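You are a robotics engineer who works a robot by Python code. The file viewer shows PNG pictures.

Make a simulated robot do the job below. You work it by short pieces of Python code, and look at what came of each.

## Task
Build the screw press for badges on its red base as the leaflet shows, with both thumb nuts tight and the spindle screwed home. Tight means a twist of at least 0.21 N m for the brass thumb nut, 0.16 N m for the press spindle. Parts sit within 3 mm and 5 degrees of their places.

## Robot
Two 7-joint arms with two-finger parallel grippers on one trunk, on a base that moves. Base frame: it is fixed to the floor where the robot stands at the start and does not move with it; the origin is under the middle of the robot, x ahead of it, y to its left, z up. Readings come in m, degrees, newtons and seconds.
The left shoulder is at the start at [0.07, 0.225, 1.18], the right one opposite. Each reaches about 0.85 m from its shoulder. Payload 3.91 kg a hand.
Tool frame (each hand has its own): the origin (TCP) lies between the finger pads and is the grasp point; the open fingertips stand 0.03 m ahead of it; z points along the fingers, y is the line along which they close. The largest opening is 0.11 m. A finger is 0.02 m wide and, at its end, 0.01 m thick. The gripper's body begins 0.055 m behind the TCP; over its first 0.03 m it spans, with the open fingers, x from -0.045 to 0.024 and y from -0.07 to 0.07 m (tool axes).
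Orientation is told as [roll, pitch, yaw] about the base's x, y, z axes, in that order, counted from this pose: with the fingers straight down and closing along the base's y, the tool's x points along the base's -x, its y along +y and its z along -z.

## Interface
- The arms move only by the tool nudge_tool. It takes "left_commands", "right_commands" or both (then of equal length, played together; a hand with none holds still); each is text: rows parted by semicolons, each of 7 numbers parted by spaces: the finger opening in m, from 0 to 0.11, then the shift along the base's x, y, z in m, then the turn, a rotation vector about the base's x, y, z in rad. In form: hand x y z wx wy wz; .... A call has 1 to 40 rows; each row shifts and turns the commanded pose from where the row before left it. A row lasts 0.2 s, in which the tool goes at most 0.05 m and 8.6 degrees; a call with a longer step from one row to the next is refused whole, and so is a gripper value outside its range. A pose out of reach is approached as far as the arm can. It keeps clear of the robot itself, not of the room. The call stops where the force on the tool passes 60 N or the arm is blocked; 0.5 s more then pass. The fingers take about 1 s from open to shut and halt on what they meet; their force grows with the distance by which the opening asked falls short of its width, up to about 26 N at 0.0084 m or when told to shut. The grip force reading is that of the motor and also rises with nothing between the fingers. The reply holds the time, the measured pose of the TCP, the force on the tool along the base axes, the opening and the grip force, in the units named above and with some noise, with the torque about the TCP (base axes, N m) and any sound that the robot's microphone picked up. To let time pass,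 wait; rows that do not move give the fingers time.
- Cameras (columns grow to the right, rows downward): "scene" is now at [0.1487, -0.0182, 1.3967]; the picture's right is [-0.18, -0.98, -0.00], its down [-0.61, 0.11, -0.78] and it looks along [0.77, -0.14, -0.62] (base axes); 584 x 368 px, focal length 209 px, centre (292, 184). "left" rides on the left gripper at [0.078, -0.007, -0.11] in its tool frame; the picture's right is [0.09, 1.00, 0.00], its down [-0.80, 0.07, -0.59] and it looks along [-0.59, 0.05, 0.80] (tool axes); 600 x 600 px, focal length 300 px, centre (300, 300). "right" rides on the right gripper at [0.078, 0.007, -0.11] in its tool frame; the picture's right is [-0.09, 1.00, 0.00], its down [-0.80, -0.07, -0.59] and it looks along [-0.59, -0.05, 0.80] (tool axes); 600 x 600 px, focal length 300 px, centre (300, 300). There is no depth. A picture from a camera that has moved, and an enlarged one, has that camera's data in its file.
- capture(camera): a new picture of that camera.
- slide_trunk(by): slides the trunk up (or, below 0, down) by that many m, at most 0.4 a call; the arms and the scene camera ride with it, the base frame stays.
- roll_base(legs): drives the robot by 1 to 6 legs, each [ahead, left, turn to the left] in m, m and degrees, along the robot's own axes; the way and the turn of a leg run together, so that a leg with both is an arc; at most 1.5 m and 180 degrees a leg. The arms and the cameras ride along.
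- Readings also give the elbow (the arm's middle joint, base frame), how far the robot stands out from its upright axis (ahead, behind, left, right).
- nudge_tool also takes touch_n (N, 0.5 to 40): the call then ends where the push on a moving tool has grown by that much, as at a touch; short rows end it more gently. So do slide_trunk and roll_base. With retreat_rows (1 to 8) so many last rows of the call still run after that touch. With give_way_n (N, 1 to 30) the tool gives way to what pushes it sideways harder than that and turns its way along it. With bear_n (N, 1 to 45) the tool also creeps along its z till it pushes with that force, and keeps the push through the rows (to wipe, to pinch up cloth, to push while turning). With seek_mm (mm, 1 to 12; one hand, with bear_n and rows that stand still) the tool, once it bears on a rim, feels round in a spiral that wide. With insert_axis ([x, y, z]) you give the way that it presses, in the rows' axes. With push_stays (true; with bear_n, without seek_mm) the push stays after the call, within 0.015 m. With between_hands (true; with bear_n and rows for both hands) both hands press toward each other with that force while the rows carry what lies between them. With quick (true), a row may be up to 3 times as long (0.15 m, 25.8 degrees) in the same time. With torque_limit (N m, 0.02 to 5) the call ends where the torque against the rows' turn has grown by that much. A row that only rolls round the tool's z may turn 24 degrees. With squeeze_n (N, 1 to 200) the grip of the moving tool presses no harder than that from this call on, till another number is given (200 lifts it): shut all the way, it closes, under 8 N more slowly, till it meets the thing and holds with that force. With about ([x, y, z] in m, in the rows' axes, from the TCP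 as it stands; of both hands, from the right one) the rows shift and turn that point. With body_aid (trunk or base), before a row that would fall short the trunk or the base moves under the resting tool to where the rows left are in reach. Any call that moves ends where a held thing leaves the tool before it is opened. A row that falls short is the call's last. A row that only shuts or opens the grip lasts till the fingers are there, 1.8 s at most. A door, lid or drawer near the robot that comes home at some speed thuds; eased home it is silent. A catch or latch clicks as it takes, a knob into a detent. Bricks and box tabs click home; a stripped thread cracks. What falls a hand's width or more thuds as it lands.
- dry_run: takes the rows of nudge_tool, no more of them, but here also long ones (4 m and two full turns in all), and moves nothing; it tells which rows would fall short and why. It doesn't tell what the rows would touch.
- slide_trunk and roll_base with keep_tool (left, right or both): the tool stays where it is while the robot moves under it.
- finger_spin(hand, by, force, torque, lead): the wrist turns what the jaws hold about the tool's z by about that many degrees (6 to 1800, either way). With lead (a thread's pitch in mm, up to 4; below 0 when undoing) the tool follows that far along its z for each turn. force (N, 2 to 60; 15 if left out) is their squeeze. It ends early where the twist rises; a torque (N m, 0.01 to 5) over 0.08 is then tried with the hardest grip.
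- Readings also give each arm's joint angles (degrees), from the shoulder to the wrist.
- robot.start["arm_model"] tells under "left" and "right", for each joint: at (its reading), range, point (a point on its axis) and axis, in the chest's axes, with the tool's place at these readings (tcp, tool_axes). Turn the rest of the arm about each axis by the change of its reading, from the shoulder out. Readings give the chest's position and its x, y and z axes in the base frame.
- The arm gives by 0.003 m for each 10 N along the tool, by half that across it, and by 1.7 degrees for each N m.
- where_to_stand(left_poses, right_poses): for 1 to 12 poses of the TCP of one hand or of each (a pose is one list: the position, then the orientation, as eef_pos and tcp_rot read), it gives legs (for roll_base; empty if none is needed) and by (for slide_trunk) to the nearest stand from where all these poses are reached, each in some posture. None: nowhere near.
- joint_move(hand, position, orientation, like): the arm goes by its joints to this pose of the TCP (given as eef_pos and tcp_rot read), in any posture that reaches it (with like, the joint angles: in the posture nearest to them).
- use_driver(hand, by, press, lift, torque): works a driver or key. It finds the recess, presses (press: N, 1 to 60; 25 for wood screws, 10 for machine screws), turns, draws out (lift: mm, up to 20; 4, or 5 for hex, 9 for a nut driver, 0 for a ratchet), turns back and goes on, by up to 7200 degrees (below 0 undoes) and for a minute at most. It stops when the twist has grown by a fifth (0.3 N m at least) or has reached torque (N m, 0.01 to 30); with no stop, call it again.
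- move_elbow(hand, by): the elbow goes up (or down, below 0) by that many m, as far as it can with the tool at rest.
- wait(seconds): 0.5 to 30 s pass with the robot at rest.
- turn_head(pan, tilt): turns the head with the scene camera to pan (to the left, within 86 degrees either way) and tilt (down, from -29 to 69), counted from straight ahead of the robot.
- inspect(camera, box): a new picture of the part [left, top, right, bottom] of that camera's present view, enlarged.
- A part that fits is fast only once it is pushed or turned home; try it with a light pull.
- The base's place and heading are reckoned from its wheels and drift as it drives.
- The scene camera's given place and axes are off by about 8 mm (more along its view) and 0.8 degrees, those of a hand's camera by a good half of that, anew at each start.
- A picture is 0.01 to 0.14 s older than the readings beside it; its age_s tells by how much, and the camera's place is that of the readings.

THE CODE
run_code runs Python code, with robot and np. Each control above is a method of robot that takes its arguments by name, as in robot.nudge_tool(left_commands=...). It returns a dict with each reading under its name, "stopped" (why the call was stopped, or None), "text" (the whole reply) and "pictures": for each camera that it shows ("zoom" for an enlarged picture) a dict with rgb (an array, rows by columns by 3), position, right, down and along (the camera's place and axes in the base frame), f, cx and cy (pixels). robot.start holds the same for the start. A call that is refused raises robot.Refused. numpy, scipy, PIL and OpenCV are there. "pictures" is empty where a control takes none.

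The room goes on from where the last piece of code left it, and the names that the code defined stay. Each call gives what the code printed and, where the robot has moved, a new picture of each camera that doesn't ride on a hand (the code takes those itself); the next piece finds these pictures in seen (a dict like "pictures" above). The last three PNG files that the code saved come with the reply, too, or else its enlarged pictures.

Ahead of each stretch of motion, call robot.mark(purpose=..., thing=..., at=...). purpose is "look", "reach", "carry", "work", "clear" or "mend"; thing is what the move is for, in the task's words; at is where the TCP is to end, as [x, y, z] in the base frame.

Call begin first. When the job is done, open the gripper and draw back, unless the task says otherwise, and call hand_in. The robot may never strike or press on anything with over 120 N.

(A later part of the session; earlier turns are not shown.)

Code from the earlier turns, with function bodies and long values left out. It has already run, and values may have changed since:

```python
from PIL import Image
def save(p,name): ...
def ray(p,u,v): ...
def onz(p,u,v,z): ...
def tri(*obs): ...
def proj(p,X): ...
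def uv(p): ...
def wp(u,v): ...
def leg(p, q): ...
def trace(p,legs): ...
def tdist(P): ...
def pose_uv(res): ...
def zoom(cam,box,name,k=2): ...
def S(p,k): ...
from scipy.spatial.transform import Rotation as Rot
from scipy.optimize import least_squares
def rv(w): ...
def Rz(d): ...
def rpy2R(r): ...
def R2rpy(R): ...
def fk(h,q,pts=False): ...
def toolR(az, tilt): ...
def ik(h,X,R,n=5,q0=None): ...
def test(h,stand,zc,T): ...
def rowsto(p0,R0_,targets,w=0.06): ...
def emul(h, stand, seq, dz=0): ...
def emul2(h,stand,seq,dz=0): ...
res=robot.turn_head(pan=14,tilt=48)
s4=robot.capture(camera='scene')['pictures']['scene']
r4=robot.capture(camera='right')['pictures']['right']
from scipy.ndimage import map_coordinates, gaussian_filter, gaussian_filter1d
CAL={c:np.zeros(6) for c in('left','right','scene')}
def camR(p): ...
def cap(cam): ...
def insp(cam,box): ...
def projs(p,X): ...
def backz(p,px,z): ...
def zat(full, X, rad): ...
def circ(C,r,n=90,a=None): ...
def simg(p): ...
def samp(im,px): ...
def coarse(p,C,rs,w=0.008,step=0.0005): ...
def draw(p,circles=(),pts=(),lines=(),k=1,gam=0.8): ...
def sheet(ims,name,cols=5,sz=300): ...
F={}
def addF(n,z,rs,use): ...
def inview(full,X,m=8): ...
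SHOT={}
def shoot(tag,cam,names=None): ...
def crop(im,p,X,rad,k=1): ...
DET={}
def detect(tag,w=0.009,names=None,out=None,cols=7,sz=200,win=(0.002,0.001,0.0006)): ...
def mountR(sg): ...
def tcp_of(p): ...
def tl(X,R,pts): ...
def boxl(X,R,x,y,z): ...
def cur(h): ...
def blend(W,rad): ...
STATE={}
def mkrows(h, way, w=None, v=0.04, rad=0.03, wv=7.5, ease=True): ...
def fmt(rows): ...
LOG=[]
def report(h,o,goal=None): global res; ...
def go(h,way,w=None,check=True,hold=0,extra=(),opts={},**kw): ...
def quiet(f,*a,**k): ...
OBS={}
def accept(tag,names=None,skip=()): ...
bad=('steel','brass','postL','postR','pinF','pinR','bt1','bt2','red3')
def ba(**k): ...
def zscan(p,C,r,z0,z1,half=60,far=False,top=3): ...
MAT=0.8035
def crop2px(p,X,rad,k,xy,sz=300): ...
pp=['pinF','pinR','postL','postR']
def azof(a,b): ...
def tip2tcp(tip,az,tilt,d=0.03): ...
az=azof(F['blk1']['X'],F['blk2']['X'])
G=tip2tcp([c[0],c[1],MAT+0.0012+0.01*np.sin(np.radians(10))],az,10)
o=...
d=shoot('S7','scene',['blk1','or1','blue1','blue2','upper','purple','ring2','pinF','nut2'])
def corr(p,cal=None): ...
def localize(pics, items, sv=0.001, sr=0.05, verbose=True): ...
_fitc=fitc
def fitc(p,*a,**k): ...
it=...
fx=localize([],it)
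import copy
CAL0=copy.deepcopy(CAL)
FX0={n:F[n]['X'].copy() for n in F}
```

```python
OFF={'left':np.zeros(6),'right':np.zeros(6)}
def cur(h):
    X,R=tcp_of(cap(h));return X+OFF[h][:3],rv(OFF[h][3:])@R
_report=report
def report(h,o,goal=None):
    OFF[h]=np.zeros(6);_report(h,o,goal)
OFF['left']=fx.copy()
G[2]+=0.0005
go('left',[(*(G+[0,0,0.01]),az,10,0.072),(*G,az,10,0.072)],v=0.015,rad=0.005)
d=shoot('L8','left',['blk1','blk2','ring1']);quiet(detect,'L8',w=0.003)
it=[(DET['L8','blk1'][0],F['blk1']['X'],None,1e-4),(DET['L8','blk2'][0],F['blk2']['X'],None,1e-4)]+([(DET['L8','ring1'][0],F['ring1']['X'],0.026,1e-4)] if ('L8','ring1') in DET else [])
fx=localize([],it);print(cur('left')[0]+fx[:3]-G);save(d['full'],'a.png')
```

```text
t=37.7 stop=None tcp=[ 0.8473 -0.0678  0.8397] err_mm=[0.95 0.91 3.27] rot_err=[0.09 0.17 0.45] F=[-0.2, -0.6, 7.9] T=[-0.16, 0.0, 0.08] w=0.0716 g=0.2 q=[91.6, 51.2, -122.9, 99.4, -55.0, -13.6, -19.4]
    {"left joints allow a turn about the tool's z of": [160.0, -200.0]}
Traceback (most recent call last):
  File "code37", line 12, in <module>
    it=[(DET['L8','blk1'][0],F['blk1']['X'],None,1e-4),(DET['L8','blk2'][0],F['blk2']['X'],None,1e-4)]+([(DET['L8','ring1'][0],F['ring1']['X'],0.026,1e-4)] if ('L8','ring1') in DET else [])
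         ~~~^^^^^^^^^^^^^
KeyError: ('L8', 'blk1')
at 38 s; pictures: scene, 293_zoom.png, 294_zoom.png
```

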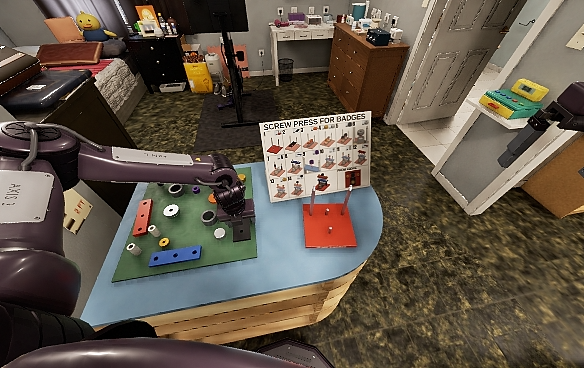

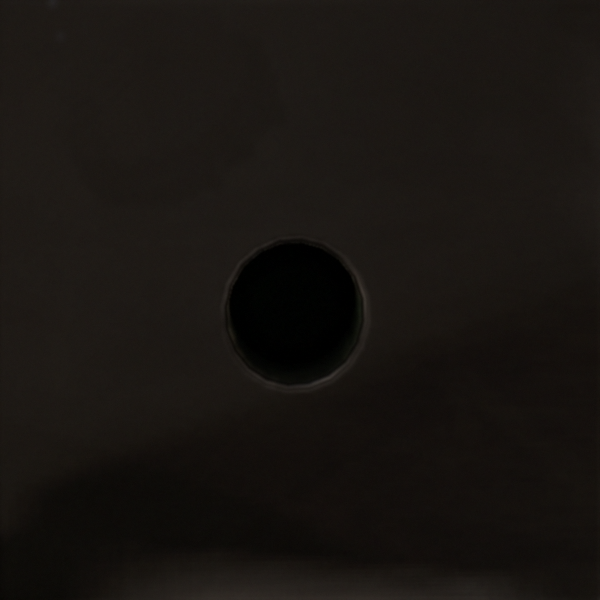

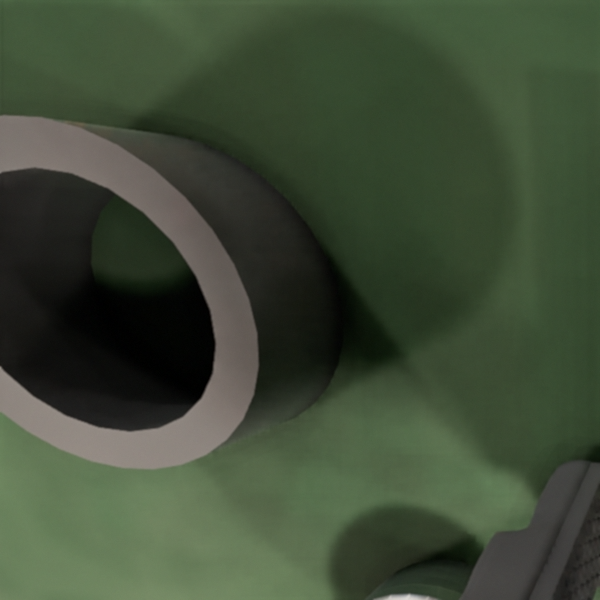

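```python
d=shoot('L8','left',['blk2','ring1']);detect('L8',w=0.003)
it=[(DET['L8','blk2'][0],F['blk2']['X'],None,1e-4),(DET['L8','ring1'][1],F['ring1']['X'],0.01926,1e-4)]
fx=localize(list(d.values()),it);X,R=cur('left');print(X+fx[:3],G,res['left_eef_pos'])
z=insp('left',[170,170,440,400]);z['fix']=fx;w=0.0716
L_=boxl(X+fx[:3],R,(-0.01,0.01),(w/2,w/2+0.01),(0,0.03))+boxl(X+fx[:3],R,(-0.01,0.01),(-w/2-0.01,-w/2),(0,0.03))
Image.fromarray(draw(z,lines=L_,gam=0.6,k=1.8)).save('a.png')
z=zat(cap('scene'),[0.84,-0.067,0.82],0.05);Image.fromarray(draw(z,lines=L_,gam=0.6,k=2)).save('b.png')
```

```text
L8 blk2 d=[ 1.1 -0.6] r=5.45 fr=0.89
L8 ring1 d=[ 1.  -1.5] r=26.17 fr=0.66 | d=[ 1.  -1.5] r=19.42 fr=0.71
fix mm [-1.01  0.64 -1.04] deg [ 0.006  0.004 -0.01 ] res [-0.1  0.   0.2 -0.1  0.2]
[ 0.8463 -0.0672  0.8387] [ 0.8463 -0.0687  0.8365] [0.847, -0.0668, 0.8388]
at 38 s; pictures: a.png, b.png
```

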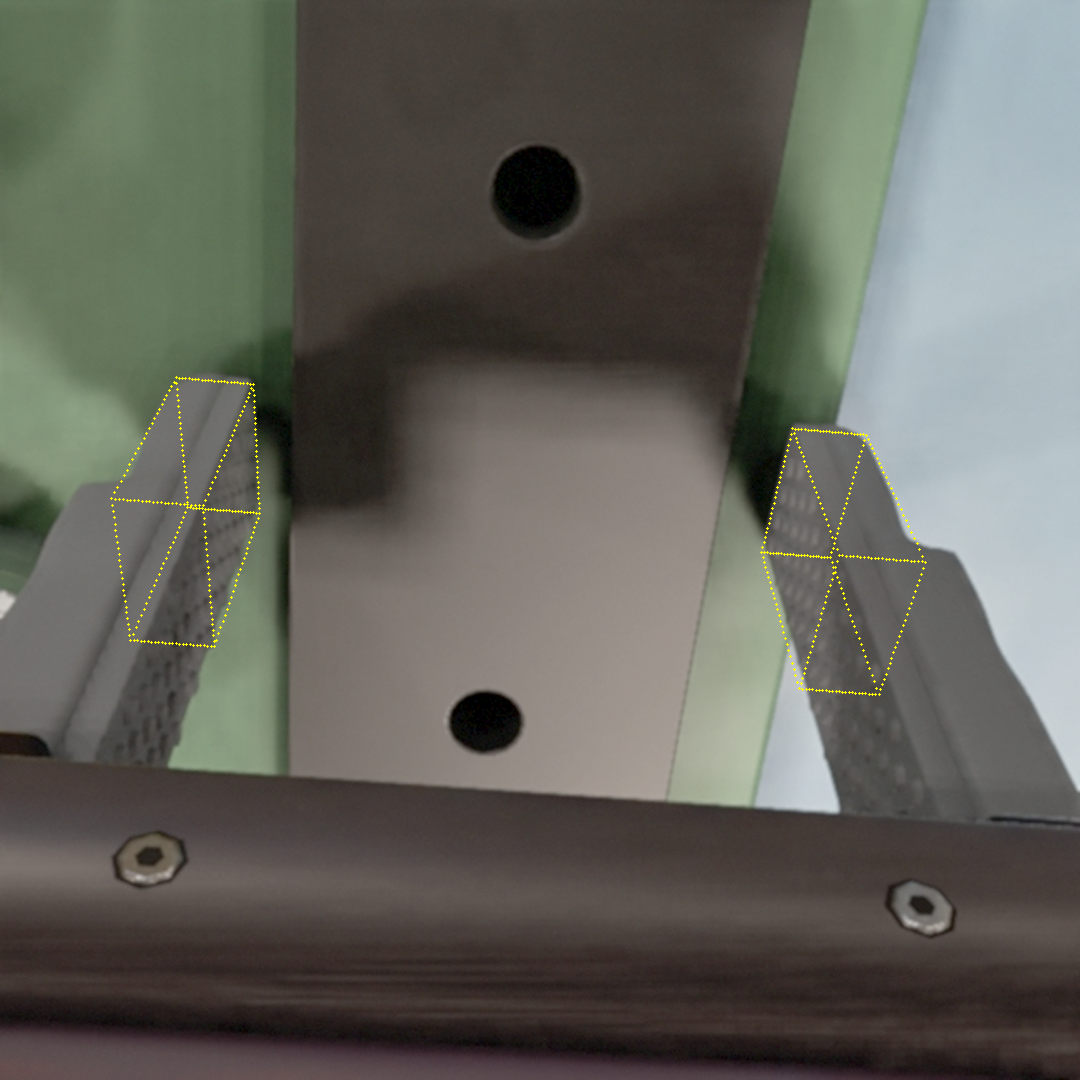

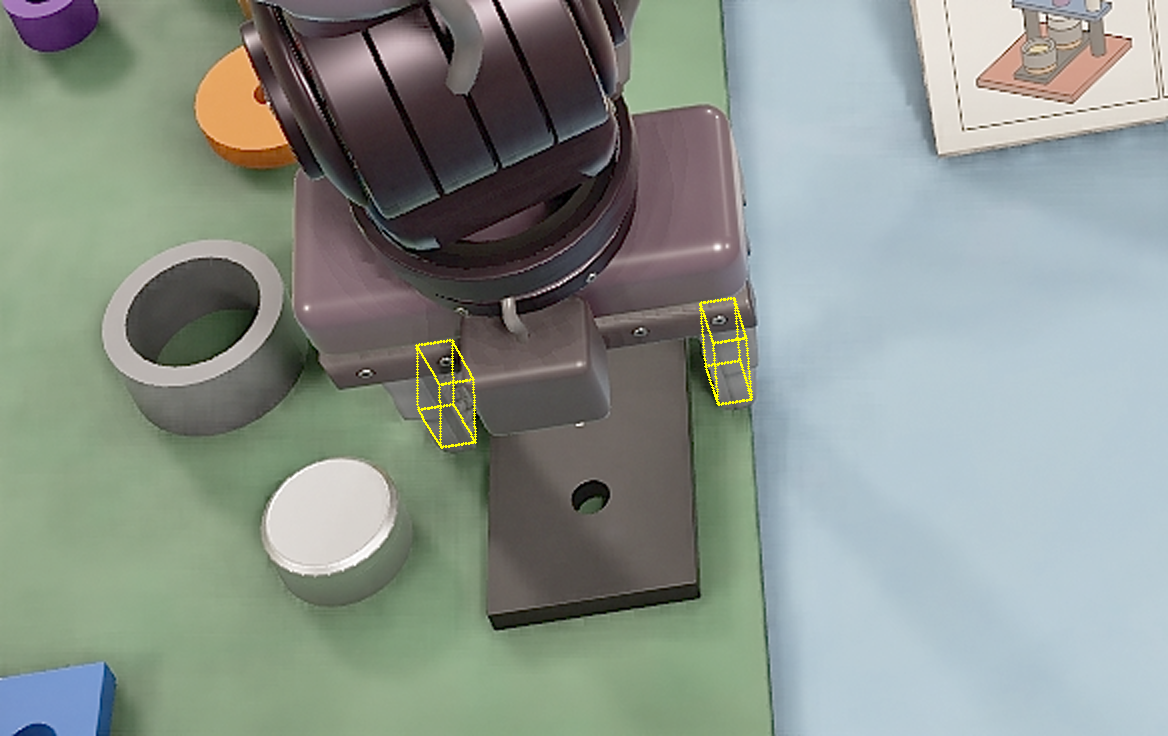

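```python
def nudge(h,rows,**k):
    o=robot.nudge_tool(**{h+'_commands':fmt(rows)},**k);a,t,_=STATE[h];STATE[h]=(a,t,rows[-1][0]);report(h,o);return o
X0,_=cur('left')
nudge('left',[[0.072,-0.0003,-0.0011,0.003,0,0,0],[0.045,0,0,0,0,0,0],[0.045,0,0,0,0,0,0],[0.045,0,0,0,0,0,0]])
print((cur('left')[0]-X0)*1000)
d=shoot('L9','left',['blk2','ring1']);detect('L9',w=0.003);save(d['full'],'a.png')
```

```text
t=39.1 stop=None tcp=[ 0.8456 -0.0679  0.8392] F=[0.1, -0.6, 0.7] T=[-0.03, 0.04, -0.02] w=0.0574 g=25.5 q=[91.7, 51.3, -122.9, 99.4, -55.1, -13.5, -19.5]
    {'left_mean force': [0.08, -0.35, 0.24], 'right_mean force': [-0.19, -0.06, -0.21], "left joints allow a turn about the tool's z of": [160.0, -200.0]}
[-1.6915 -0.0803 -0.5034]
L9 blk2 d=[1.  0.4] r=5.44 fr=0.92
L9 ring1 d=[ 0.5 -0.4] r=26.00 fr=0.67 | d=[ 0.5 -0.4] r=19.30 fr=0.74
at 39 s; pictures: scene, a.png
```

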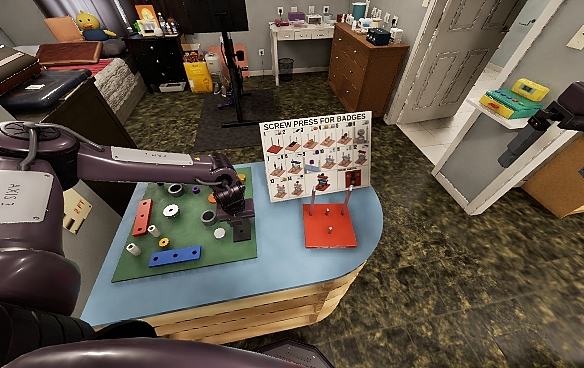

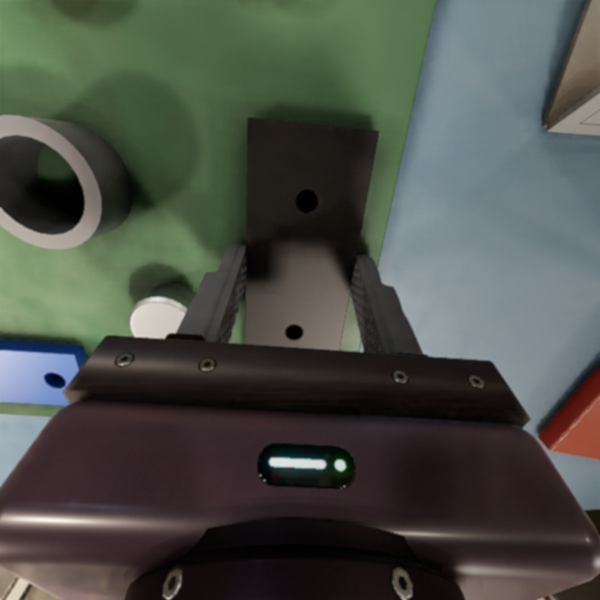

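```python
PZ=dict(O=F['pinR']['X'][:2].copy(),az=156.2,z=0.8125)
def PF(f,l,z,pz=None):
    pz=pz or PZ;a=np.radians(pz['az']);return np.r_[pz['O']+f*np.array([np.cos(a),np.sin(a)])+l*np.array([-np.sin(a),np.cos(a)]),z]
def toPF(X,pz=None):
    pz=pz or PZ;a=np.radians(pz['az']);d=np.array(X)[:2]-pz['O'];return np.array([d@[np.cos(a),np.sin(a)],d@[-np.sin(a),np.cos(a)],X[2]])
full=cap('left');hb=[]
for n in('blk1','blk2'):
    p=zat(full,F[n]['X'],0.015);o=fitc(p,coarse(p,F[n]['X'],[0.0054],0.003),0.0054);hb.append(o);print(o['C'],o['r'],o['fr'])
print(np.linalg.norm(hb[0]['C']-hb[1]['C']),azof(hb[0]['C'],hb[1]['C']))
X,R=cur('left');HELD=[R.T@(o['C']-X) for o in hb];print(HELD)
V1=PF(-0.105,0.04,0.898)
robot.mark(purpose='carry',thing='black plate',at=PF(-0.043,0,0.849).tolist())
go('left',[(*(X+[0,0,0.06]),az,10),(*PF(-0.11,0.16,0.905),160,10),(*V1,156.2,10)],w=0.045,v=0.035,rad=0.04)
d=shoot('L10','left',pp);save(d['full'],'a.png');detect('L10',w=0.003,out='b.png',sz=400,win=(0.0008,0.0004))
X,R=cur('left')
for hh in HELD:
    C=X+R@hh;p=zat(d['full'],C,0.015);o=fitc(p,C,0.0054);print((o['C']-C)*1000,o['r'],o['fr'])
```

```text
[ 0.8788 -0.0767  0.8136] 0.005592959751463835 0.9555555555555556
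[ 0.8061 -0.0571  0.8134] 0.005434874863762366 0.9555555555555556
0.07524357521370334 164.92143534733256
[array([-0.0383, -0.0001,  0.0192]), array([0.0358, 0.0003, 0.0326])]
t=42.1 stop=None tcp=[1.0201 0.147  0.8989] err_mm=[-0.74  0.51  0.88] rot_err=[ 0.33 -0.26 -0.43] F=[-0.6, -0.1, -1.6] T=[0.01, -0.02, 0.0] w=0.0574 g=26.6 q=[90.8, 10.3, -110.2, 89.2, -70.2, -9.1, 4.1]
    {"left joints allow a turn about the tool's z of": [200.0, -170.0]}
L10 pinF d=[ 1.5 -0.3] r=3.45 fr=0.83
L10 pinR d=[1.4 0.8] r=3.71 fr=0.77
[-0.0397  0.1166  0.    ] 0.005710211694054656 1.0
[-0.0975 -0.0302  0.    ] 0.005469333638294173 1.0
at 42 s; pictures: scene, a.png, b.png
```

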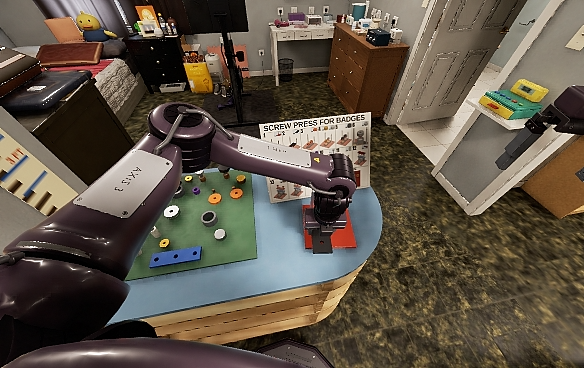

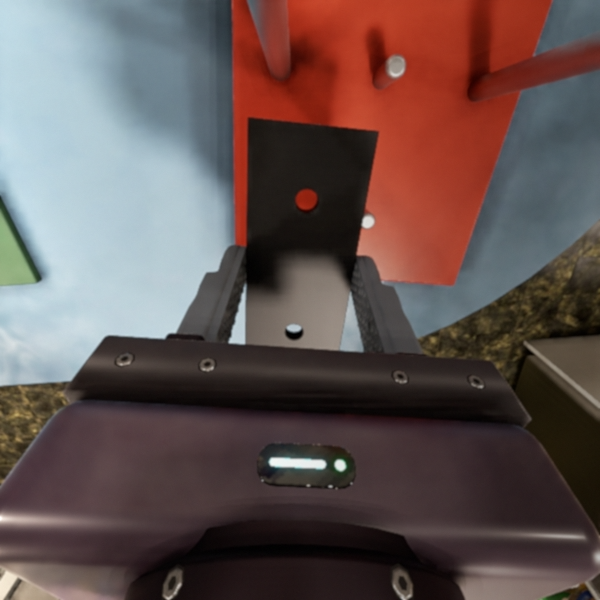

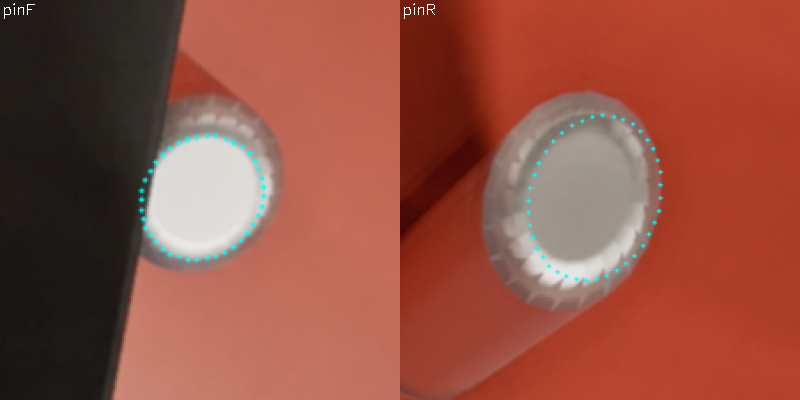

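```python
def mosaic(cam,rows=2):
    out=np.zeros((600*rows,1800,3),'uint8')
    for i in range(rows):
        for j in range(3):
            p=insp(cam,[200*j,200*i,200*j+200,200*i+200]);out[600*i:600*i+600,600*j:600*j+600]=p['rgb']
            if i==0 and j==0: q=dict(p)
    q['rgb']=out;return q
def redness(p):
    if '_r' not in p:
        a=gaussian_filter(p['rgb'].astype(float),(1,1,0));p['_r']=((a[...,0]-a[...,2])/(a.sum(2)+15))[...,None].repeat(3,2)
    return p['_r']
def edgeseg(p,A_,B_,nv,win,n=40,im=None,pol=0,vmax=None):
    # edge points across the segment, along nv (unit, 3D)
    im=simg(p) if im is None else im;q=corr(p);h,w=im.shape[:2];C=np.linspace(A_,B_,n);t=np.linspace(-win,win,61);nv=np.array(nv,float)
    X=C[:,None]+t[None,:,None]*nv;px=projs(q,X.reshape(-1,3)).reshape(n,len(t),2);pr=samp(im,px)
    gr=np.gradient(pr,axis=1);g=np.linalg.norm(gr,axis=2) if pol==0 else np.maximum(pol*gr[...,0],0);g=gaussian_filter1d(g,1,axis=1);k=np.clip(np.argmax(g,1),1,59);i=np.arange(n)
    den=np.minimum(g[i,k-1]-2*g[i,k]+g[i,k+1],-1e-12);dk=np.clip(0.5*(g[i,k-1]-g[i,k+1])/den,-1,1);tt=t[k]+dk*(t[1]-t[0])
    ok=(k>1)&(k<59)&(px[:,:,0].min(1)>2)&(px[:,:,0].max(1)<w-2)&(px[:,:,1].min(1)>2)&(px[:,:,1].max(1)<(vmax or h)-2)&((C-q['position'])@q['along']>0.02)
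    return C+tt[:,None]*nv,ok,pr[:,:6].mean(1),pr[:,-6:].mean(1)
BD=dict(l=0.086,r=-0.086,b=0.050,f=-0.125)
def base_edges(p,pz,win):
    a=np.radians(pz['az']);ef=np.array([np.cos(a),np.sin(a),0]);el=np.array([-np.sin(a),np.cos(a),0]);z=pz['z'];m=0.005;out=[]
    for k,A_,B_,nv in (('l',(BD['f']+m,BD['l']),(BD['b']-m,BD['l']),el),('r',(BD['f']+m,BD['r']),(BD['b']-m,BD['r']),-el),('b',(BD['b'],BD['r']+m),(BD['b'],BD['l']-m),ef),('f',(BD['f'],BD['r']+m),(BD['f'],BD['l']-m),-ef)):
        E,ok,ins,outs=edgeseg(p,PF(*A_,z,pz),PF(*B_,z,pz),nv,win,60,redness(p),-1);ok&=(ins[:,0]>0.25)&(outs[:,0]<-0.02)
        q=corr(p);side=(q['position']-PF(*A_,z,pz))@nv
        if side>0.0: ok[:]=False   # side wall faces the camera: not a top edge
        out+=[(k,e) for e in E[ok]]
    return out
m10=mosaic('left');E=base_edges(m10,PZ,0.005)
for k in 'lrbf':
    v=np.array([toPF(e) for kk,e in E if kk==k])
    if len(v)>3:
        i=1 if k in'lr' else 0;c=np.polyfit(v[:,1-i],v[:,i],1);print(k,len(v),c,np.std(v[:,i]-np.polyval(c,v[:,1-i])))
def pinfit(p,X,w=0.002):
    im=simg(p);q=corr(p);g=np.arange(-w,w,0.0001);off=np.array([[x,y,0] for x in g for y in g]);sc=np.zeros(len(off))
    for r,dz in((0.0031,0),(0.005,-0.0015)):
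        C=X+[0,0,dz];a=circ(C,r-0.0002,48);b=circ(C,r+0.0002,48)
        A_=samp(im,projs(q,(off[:,None]+a).reshape(-1,3)));B_=samp(im,projs(q,(off[:,None]+b).reshape(-1,3)))
        sc+=np.sqrt(np.linalg.norm(A_-B_,axis=1)).reshape(len(off),-1).mean(1)
    return X+off[np.argmax(sc)]
ims=[];pf={}
for n in('pinF','pinR'):
    p=SHOT['L10'][n];C=pinfit(p,np.r_[F[n]['X'][:2]+[0.001,0],0.843]);pf[n]=C;print(n,C,toPF(C))
    ims.append(crop(draw(p,[(C,0.0031),(C+[0,0,-0.0015],0.005),(C+[0,0,-0.0305],0.005)],k=2),p,C+[0,0,-0.008],0.018,2))
sheet(ims,'a.png',2,600);print(azof(pf['pinF'],pf['pinR']),np.linalg.norm(pf['pinF']-pf['pinR']))
```

```text
l 47 [-0.0008  0.0847] 0.0003442009684115576
r 52 [-0.004  -0.0845] 8.531866277651161e-05
f 16 [ 0.0027 -0.1256] 3.6343740062199654e-05
pinF [1.0108 0.1946 0.843 ] [-0.0764  0.0001  0.843 ]
pinR [0.9419 0.2255 0.843 ] [-0.0009 -0.0004  0.843 ]
155.818925569897 0.07548078586108023
at 42 s; pictures: a.png
```

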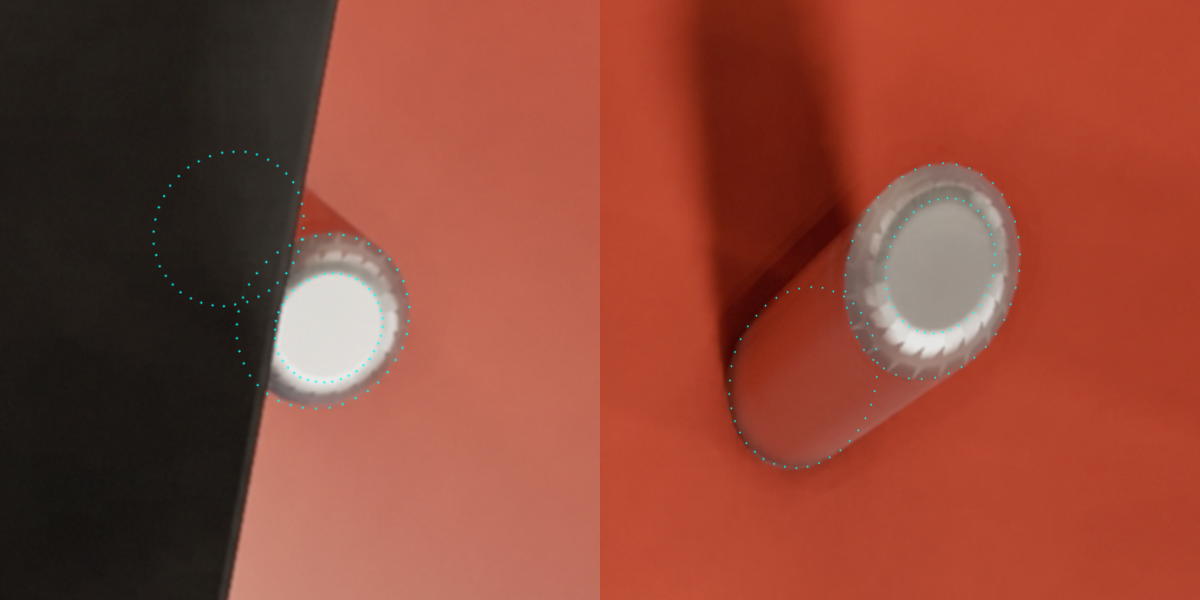

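```python
def rescale(p,X,z): q=corr(p);return q['position']+(X-q['position'])*(z-q['position'][2])/(X[2]-q['position'][2])
p=SHOT['L10']['pinR'];pR,pFr=rescale(p,pf['pinR'],0.8441),rescale(p,pf['pinF'],0.8441)
pz=dict(O=((pR+pFr)/2)[:2]+0.0375*np.array([np.cos(np.radians(156)),np.sin(np.radians(156))]),az=156.0,z=0.8136)
E=base_edges(m10,pz,0.003)
for k in 'lrf':
    v=np.array([toPF(e,pz) for kk,e in E if kk==k]);i=1 if k in'lr' else 0;BD[k]=float(np.median(v[:,i]))
print(BD,pz)
def locbase(m,pz0,wins=(0.004,0.0012),verbose=True):
    pz=dict(pz0);q=corr(m)
    for wn in wins:
        E=base_edges(m,pz,wn);ks=np.array([k for k,e in E]);X=np.array([e for k,e in E])
        def f(v):
            Y=q['position']+(X-q['position'])*((v[3]/1000-q['position'][2])/(X[:,2]-q['position'][2]))[:,None];a=np.radians(v[2]);d=Y[:,:2]-v[:2]/1000
            ff,ll=d@[np.cos(a),np.sin(a)],d@[-np.sin(a),np.cos(a)]
            return np.r_[np.where((ks=='l')|(ks=='r'),ll,ff)*1000-np.array([BD[k] for k in ks])*1000,(v[:2]-pz0['O']*1000)*0.05,(v[3]-pz0['z']*1000)*0.05,(v[2]-pz0['az'])*0.1]
        o=least_squares(f,np.r_[pz['O']*1000,pz['az'],pz['z']*1000],loss='cauchy',f_scale=0.15);pz=dict(O=o.x[:2]/1000,az=o.x[2],z=o.x[3]/1000)
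    if verbose: print('base',np.round(toPF(np.r_[pz['O'],pz['z']-PZ['z']])*1000,2),'az',round(pz['az'],2),{str(k):(int((ks==k).sum()),round(float(np.median(o.fun[:len(ks)][ks==k])),2)) for k in set(ks)})
    return pz
PZ.update(pz);pz=locbase(m10,pz)
X,R=cur('left')
HELD=[R.T@(rescale(d['full'],X+R@hh,(X+R@hh)[2]+0.0004)-X) for hh in HELD]
def plate_goal(pz,zb,H1,H2,T1,T2,thick):
    # tool pose that puts held holes H1,H2 (tool frame) level over T1,T2
    X,R=cur('left');a,b=R@H1,R@H2;daz=(azof(T1,T2)-azof(a,b)+180)%360-180;R2=Rz(daz)@R
    return np.r_[((T1+T2)/2)[:2],zb+thick]-R2@(H1+H2)/2,daz,(b-a)[2]
g,daz,dz=plate_goal(pz,pz['z']+0.0305+0.005,HELD[0],HELD[1],PF(-0.075,0,0,pz),PF(0,0,0,pz),0.01);print(g,daz,dz)
print(np.degrees(Rot.from_matrix(R@toolR(156.2,10).T).as_rotvec()))
mid=PF(-0.085,0.003,g[2]+0.010)
go('left',[(*mid,156.0,10),(*(g+[0,0,0.004]),156.0,10),(*g,156.0,10)],w=0.045,v=0.02,rad=0.02)
m=mosaic('left');pz=locbase(m,PZ);X,R=cur('left');hs=[X+R@hh for hh in HELD];print([toPF(h_,pz)*1000 for h_ in hs])
Image.fromarray(draw(m,[(h_,0.0054) for h_ in hs]+[(PF(f_,0,pz['z']+0.0305,pz),0.0031,(255,255,0)) for f_ in(0,-0.075)])[200:1100,450:1350]).save('a.png')
```

```text
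{'l': 0.08442980007655357, 'r': -0.08373994909252828, 'b': 0.05, 'f': -0.12388518025954083} {'O': array([0.942, 0.225]), 'az': 156.0, 'z': 0.8136}
base [-0.03  0.06  0.  ] az 156.05 {'l': (47, 0.01), 'r': (52, -0.0), 'f': (16, 0.0)}
[0.9792 0.2081 0.8844] 0.5354522867937135 -0.00042180972270625464
[ 0.3306 -0.262  -0.428 ]
t=44.0 stop=None tcp=[0.9811 0.207  0.8834] err_mm=[ 1.88 -1.07 -1.08] rot_err=[-0.37  0.28  0.4 ] F=[0.7, 0.3, -1.2] T=[-0.02, -0.02, -0.01] w=0.0574 g=26.3 q=[88.2, 0.4, -112.1, 66.1, -67.9, -3.2, -7.0]
    {"left joints allow a turn about the tool's z of": [190.0, -190.0]}
base [ 0.34  0.33 -0.35] az 156.01 {'l': (46, 0.02), 'r': (40, 0.01), 'b': (32, -0.0)}
[array([-77.4479,   0.2118, 858.1161]), array([ -2.4043,   0.3956, 857.9641])]
at 44 s; pictures: scene, a.png
```

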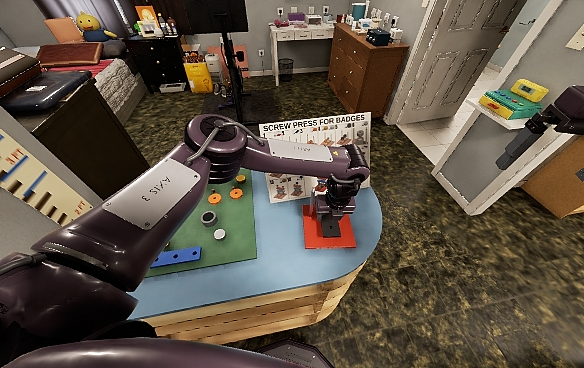

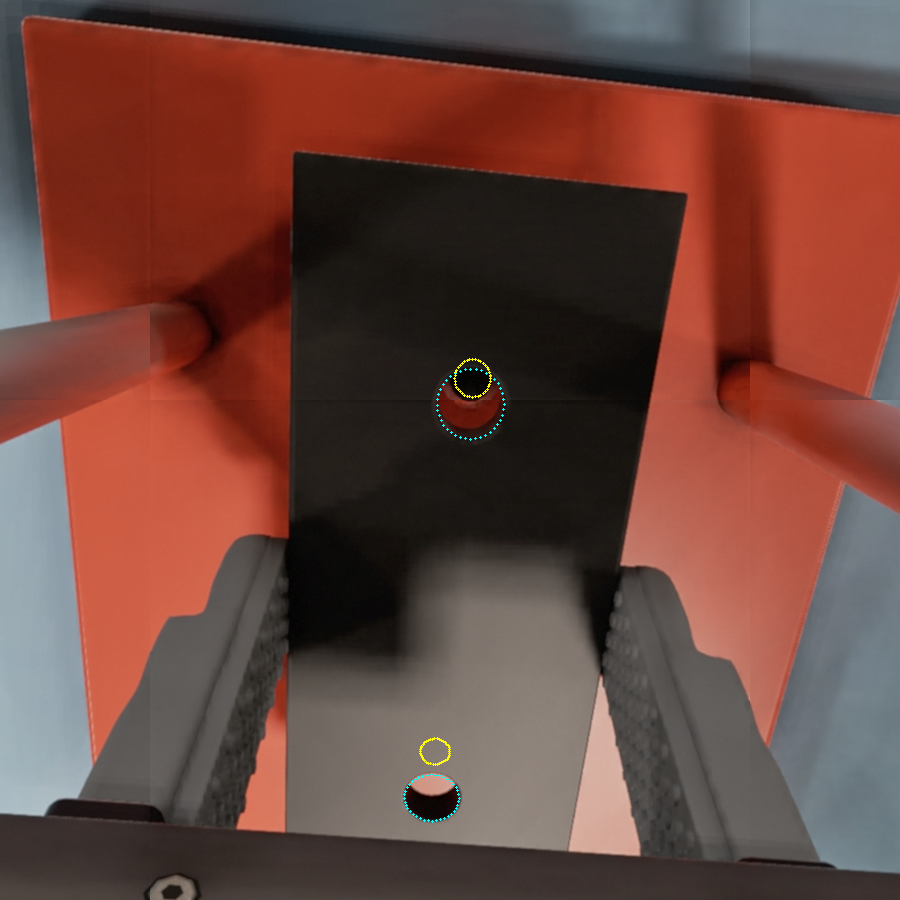

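```python
full=cap('left');p=zat(full,hs[1],0.012);T_=PF(0,0,pz['z']+0.0305,pz)
Image.fromarray(draw(p,[(hs[1],0.0054),(T_,0.0031,(255,255,0)),(T_-[0,0,0.0015],0.005,(255,255,0))],k=1.5,gam=0.5)).save('a.png')
ims=[]
for l_ in(0.058,-0.058):
    B_=PF(0,l_,pz['z'],pz);p2=zat(full,B_+[0,0,0.02],0.025);ims.append(draw(p2,[(B_+[0,0,k],0.006) for k in(0,0.02,0.04)],gam=0.6))
sheet(ims,'b.png',2,600)
```

```text
at 44 s; pictures: a.png, b.png
```

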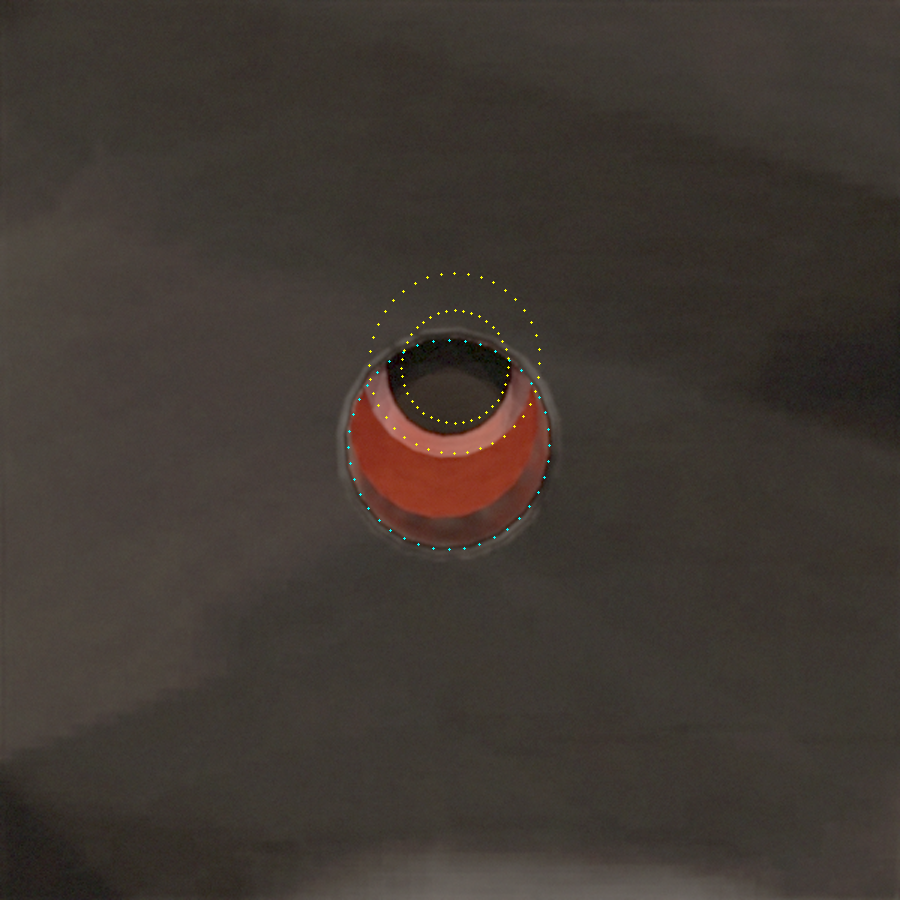

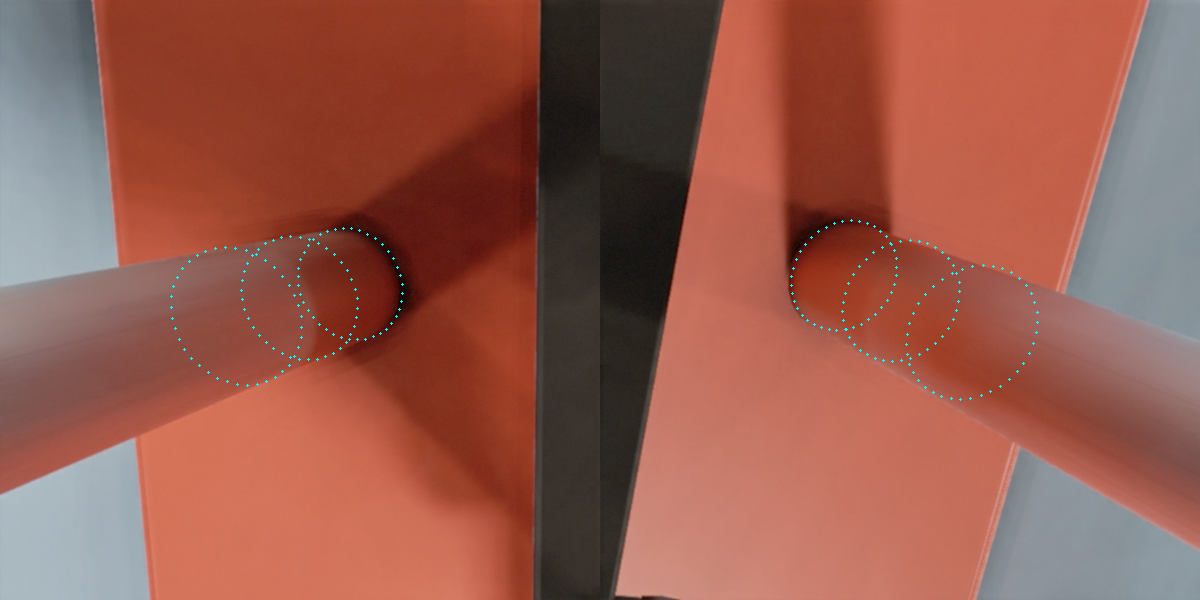

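```python
BD.update(l=0.0841,r=-0.0841,b=0.0501)
def vec(f,l,z=0): return PF(f,l,z)-PF(0,0,0)
def lower(h,shift,dist,touch=5,step=0.005,w=None,**k):
    w=STATE[h][2] if w is None else w;n=max(1,int(np.ceil(dist/step)))
    rows=([[w,*shift,0,0,0]] if np.linalg.norm(shift)>1e-5 else [])+[[w,0,0,-dist/n,0,0,0]]*n
    X0=cur(h)[0];o=nudge(h,rows,touch_n=touch,**k);print('   moved mm',np.round((cur(h)[0]-X0)*1000,1));return o
lower('left',vec(0.0023,0.0),0.0365,touch=5)
m=mosaic('left');pz=locbase(m,PZ);X,R=cur('left');hs=[X+R@hh for hh in HELD];print([toPF(h_,pz)*1000 for h_ in hs],pz['z'])
Image.fromarray(draw(m,[(h_,0.0054) for h_ in hs])[200:1100,450:1350]).save('a.png')
```

```text
t=46.3 stop=None tcp=[0.9791 0.2093 0.8475] F=[-0.4, -2.6, -0.2] T=[-0.04, -0.03, -0.01] w=0.0574 g=25.9 q=[84.2, -1.8, -114.4, 60.7, -64.7, -3.8, -9.4]
    {"left joints allow a turn about the tool's z of": [180.0, -320.0]}
   moved mm [ -2.    2.3 -35.9]
base [ 0.41 -0.09 -1.48] az 156.09 {'l': (42, 0.0), 'r': (40, 0.01), 'b': (34, 0.01)}
[array([-74.749 ,  -0.4439, 822.2692]), array([  0.2947,  -0.4131, 822.0632])] 0.8121219512659964
at 46 s; pictures: scene, a.png
```

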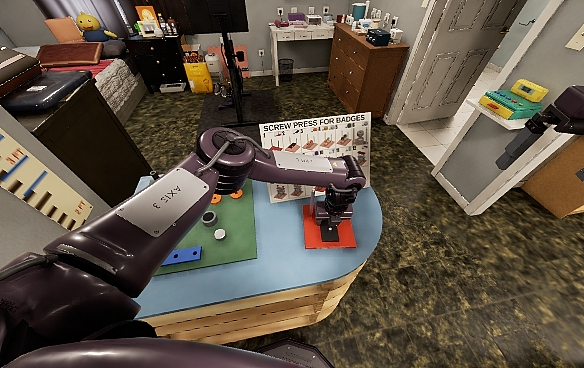

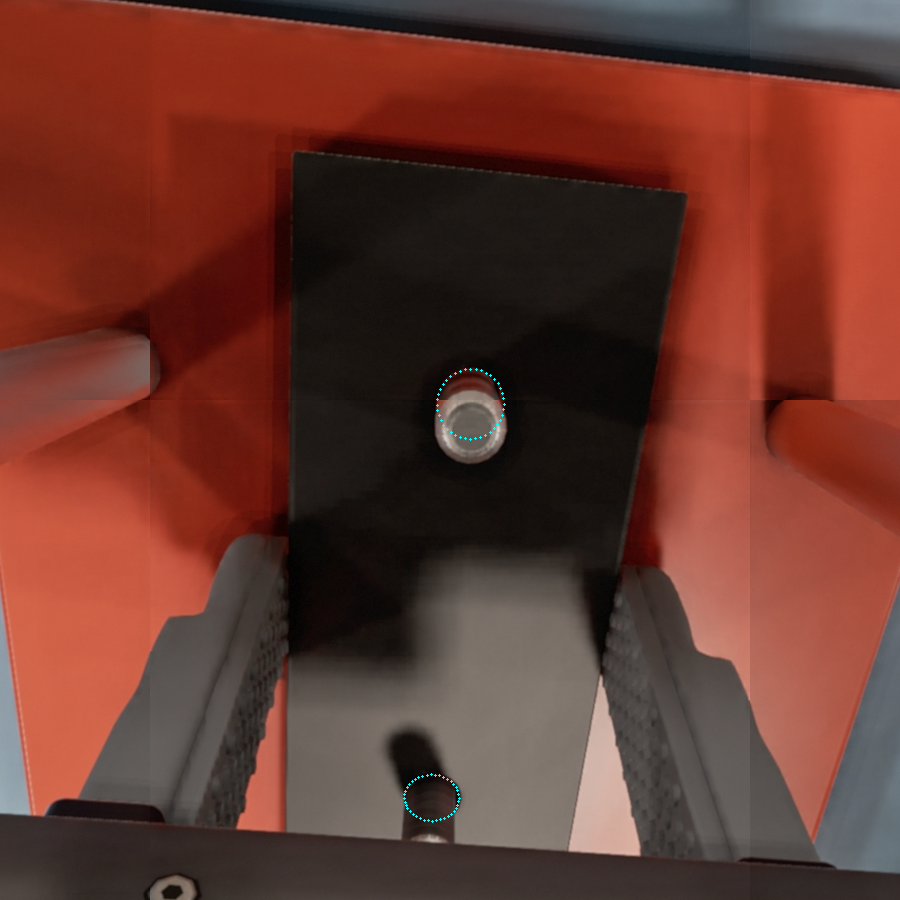

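```python
def multifit(p,X,prof,w=0.003,step=0.0002,e=0.0003):
    im=simg(p);q=corr(p);g=np.arange(-w,w+1e-9,step);off=np.array([[x,y,0] for x in g for y in g]);sc=np.zeros(len(off))
    for r,dz in prof:
        C=X+[0,0,dz];a=circ(C,r-e,60);b=circ(C,r+e,60)
        A_=samp(im,projs(q,(off[:,None]+a).reshape(-1,3)));B_=samp(im,projs(q,(off[:,None]+b).reshape(-1,3)))
        sc+=np.sqrt(np.linalg.norm(A_-B_,axis=1)).reshape(len(off),-1).mean(1)
    return X+off[np.argmax(sc)]
def trifits(lst): return tri(*[(corr(p),*projs(corr(p),C)[0]) for p,C in lst])
ims=[]
for n,tags in(('steel',('L4','L5','L6','S4')),('brass',('L5','S4'))):
    x,e=trifits([(SHOT[t][n],DET[t,n][0]['C']) for t in tags]);print(n,x,np.round(np.array(e)*1000,2))
    x[2]+=0.001;lst=[(SHOT[t][n],multifit(SHOT[t][n],x,[(0.017,0),(0.019,-0.002)],0.002)) for t in tags];x,e=trifits(lst);print(n,x,np.round(np.array(e)*1000,2));F[n]['X']=x
    ims+=[crop(draw(SHOT[t][n],[(x,0.017),(x-[0,0,0.002],0.019),(np.r_[x[:2],MAT],0.019)],k=2),SHOT[t][n],x,0.03,2) for t in tags]
sheet(ims,'a.png',3,400)
zs=corr(SHOT['S4']['bt1']);Image.fromarray(draw(SHOT['S4']['bt1'],k=2,gam=0.6)).save('b.png')
Image.fromarray(draw(SHOT['S4']['brass'],k=2,gam=0.6)).save('c.png')
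```

```text
steel [ 0.8565 -0.1446  0.8235] [5.28 4.41 3.35 8.32]
steel [ 0.8571 -0.1457  0.824 ] [0.04 0.11 0.11 0.07]
brass [ 0.6419 -0.0124  0.8334] [5.12 5.12]
brass [ 0.6363 -0.0102  0.8279] [0.51 0.51]
at 46 s; pictures: a.png, b.png, c.png
```

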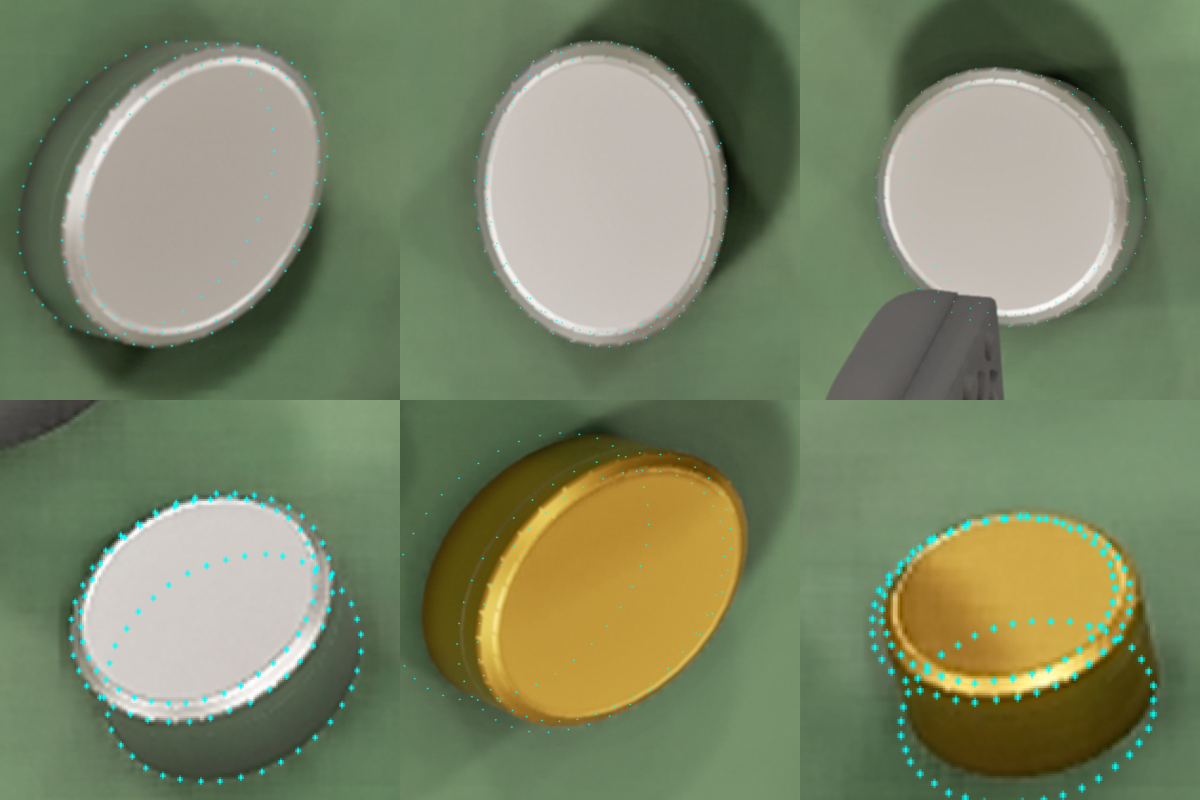

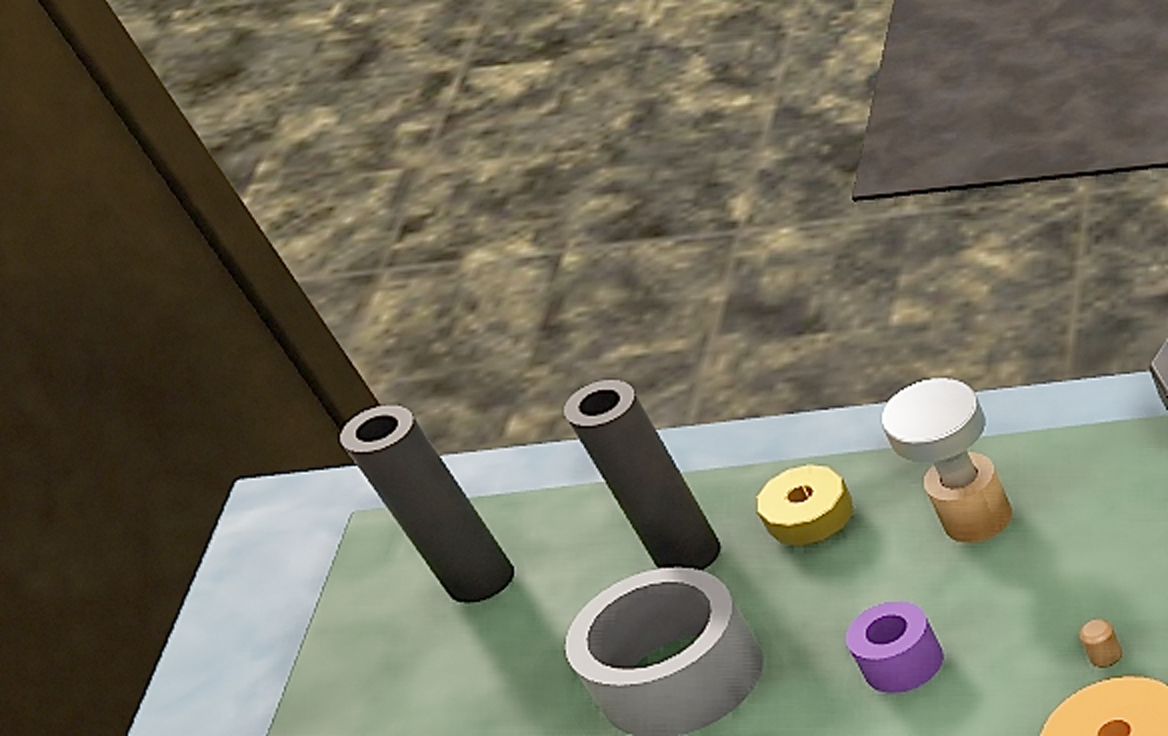

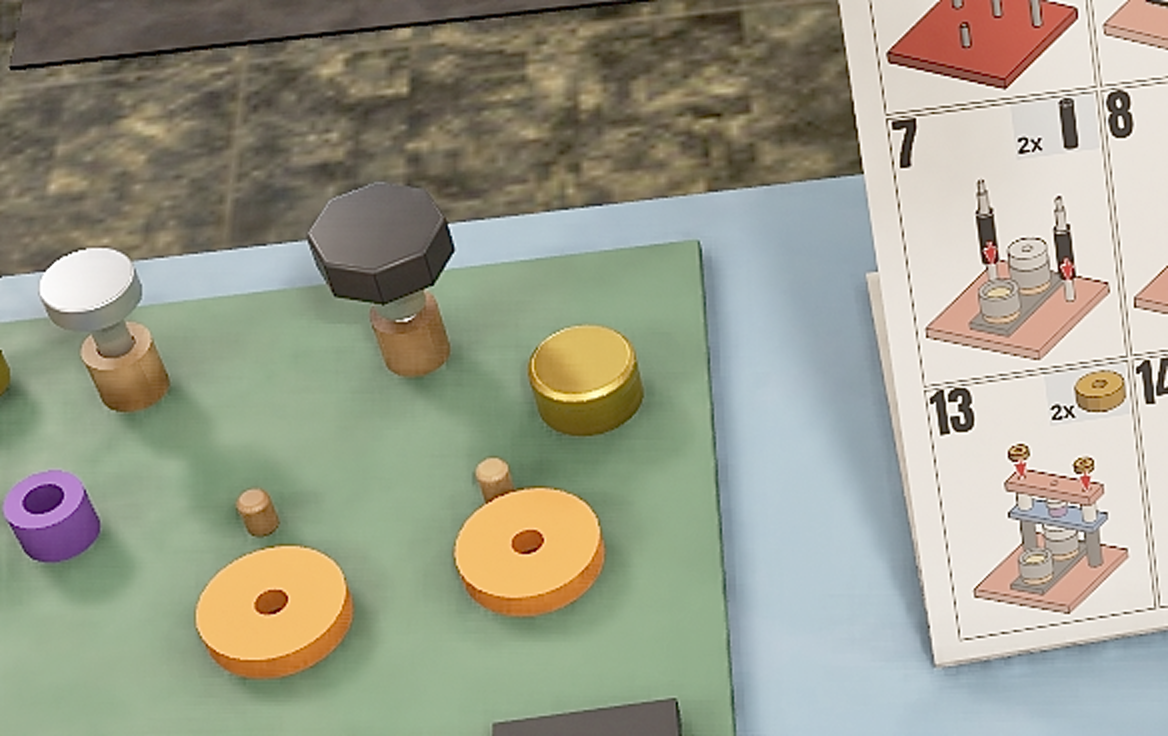

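```python
def vert(q,top,bot):
    b=onz(q,*bot,MAT);o,d=ray(q,*top);t=((b-o)[:2]@d[:2])/(d[:2]@d[:2]);x=o+d*t;return x
q=S(corr(SHOT['S4']['bt1']),2);F['bt1']['X']=vert(q,(600,402),(686,548));F['bt2']['X']=vert(q,(377,428),(478,578))
q=S(corr(SHOT['S4']['brass']),2)
EX=dict(peg1=vert(q,(253,498),(262,524)),peg2=vert(q,(492,468),(499,494)),spindle=vert(q,(380,228),(417,352)),holder=vert(q,(403,312),(417,352)),holder2=vert(q,(116,346),(132,386)))
print(F['bt1']['X'],F['bt2']['X'],EX)
x=np.r_[0.6335,-0.008,0.824];lst=[(SHOT[t]['brass'],multifit(SHOT[t]['brass'],x,[(0.017,0),(0.019,-0.002)],0.005,0.0003)) for t in('L5','S4')];print(trifits(lst));F['brass']['X']=trifits(lst)[0]
def atz(t,n,z): o=DET[t,n][F[n]['use']];k=OBS[t,n];p=o['p'];return backz(corr(p),k['xy']*p['f']+[p['cx'],p['cy']],z)[0]
for n in('w1','w2','nut1','red1','red2','blue3'):
    out=[]
    for z in np.arange(0.812,0.85,0.001):
        C=atz('S4',n,z)
        if n[0] in'wn':
            r={'w':0.011,'n':0.0147}[n[0]];out.append((z,zscan(SHOT['S4'][n],C,r,0.79,z-0.005,top=2)))
    if out: print(n,[(round(z,3),[float(k[0]) for k in s_]) for z,s_ in out[::6]])
F['blue3']['X']=atz('S4','blue3',0.8135);print(F['blue3']['X'],np.linalg.norm(F['blue3']['X']-F['blue1']['X']))
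for z in (0.815,0.818,0.821): print(z,np.linalg.norm(atz('S4','red1',z)-atz('S4','red2',z)),atz('S4','red2',z))
sheet([draw(SHOT['S4'][n],k=2,gam=0.7) for n in('red1','nut1')],'a.png',1,1168)
```

```text
[ 0.528  -0.2536  0.8761] [ 0.5121 -0.3211  0.8776] {'peg1': array([ 0.6419, -0.127 ,  0.8169]), 'peg2': array([ 0.663 , -0.0496,  0.8171]), 'spindle': array([ 0.5822, -0.0585,  0.8652]), 'holder': array([ 0.5822, -0.0599,  0.8244]), 'holder2': array([ 0.5556, -0.1566,  0.8239])}
(array([ 0.6314, -0.0082,  0.8232]), [5.812091926400972e-05, 5.8120919264063104e-05])
w1 [(np.float64(0.812), [0.8055, 0.8061]), (np.float64(0.818), [0.7912, 0.7924]), (np.float64(0.824), [0.7952, 0.7942]), (np.float64(0.83), [0.7927, 0.7933]), (np.float64(0.836), [0.7952, 0.7921]), (np.float64(0.842), [0.8018, 0.7988]), (np.float64(0.848), [0.8083, 0.8054])]
w2 [(np.float64(0.812), [0.7938, 0.7946]), (np.float64(0.818), [0.7907, 0.8001]), (np.float64(0.824), [0.7939, 0.795]), (np.float64(0.83), [0.7928, 0.795]), (np.float64(0.836), [0.7953, 0.7924]), (np.float64(0.842), [0.8018, 0.799]), (np.float64(0.848), [0.8084, 0.8057])]
nut1 [(np.float64(0.812), [0.8011, 0.7953]), (np.float64(0.818), [0.8074, 0.8015]), (np.float64(0.824), [0.7918, 0.8137]), (np.float64(0.83), [0.7982, 0.82]), (np.float64(0.836), [0.8047, 0.8262]), (np.float64(0.842), [0.8113, 0.8325]), (np.float64(0.848), [0.8179, 0.8389])]
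[ 0.8573 -0.3464  0.8135] 0.11610253662285644
0.815 0.05857176130467259 [ 0.6639 -0.385   0.815 ]
0.818 0.058298676617502265 [ 0.6668 -0.3835  0.818 ]
0.821 0.05802559193033193 [ 0.6697 -0.3821  0.821 ]
at 46 s; pictures: a.png
```

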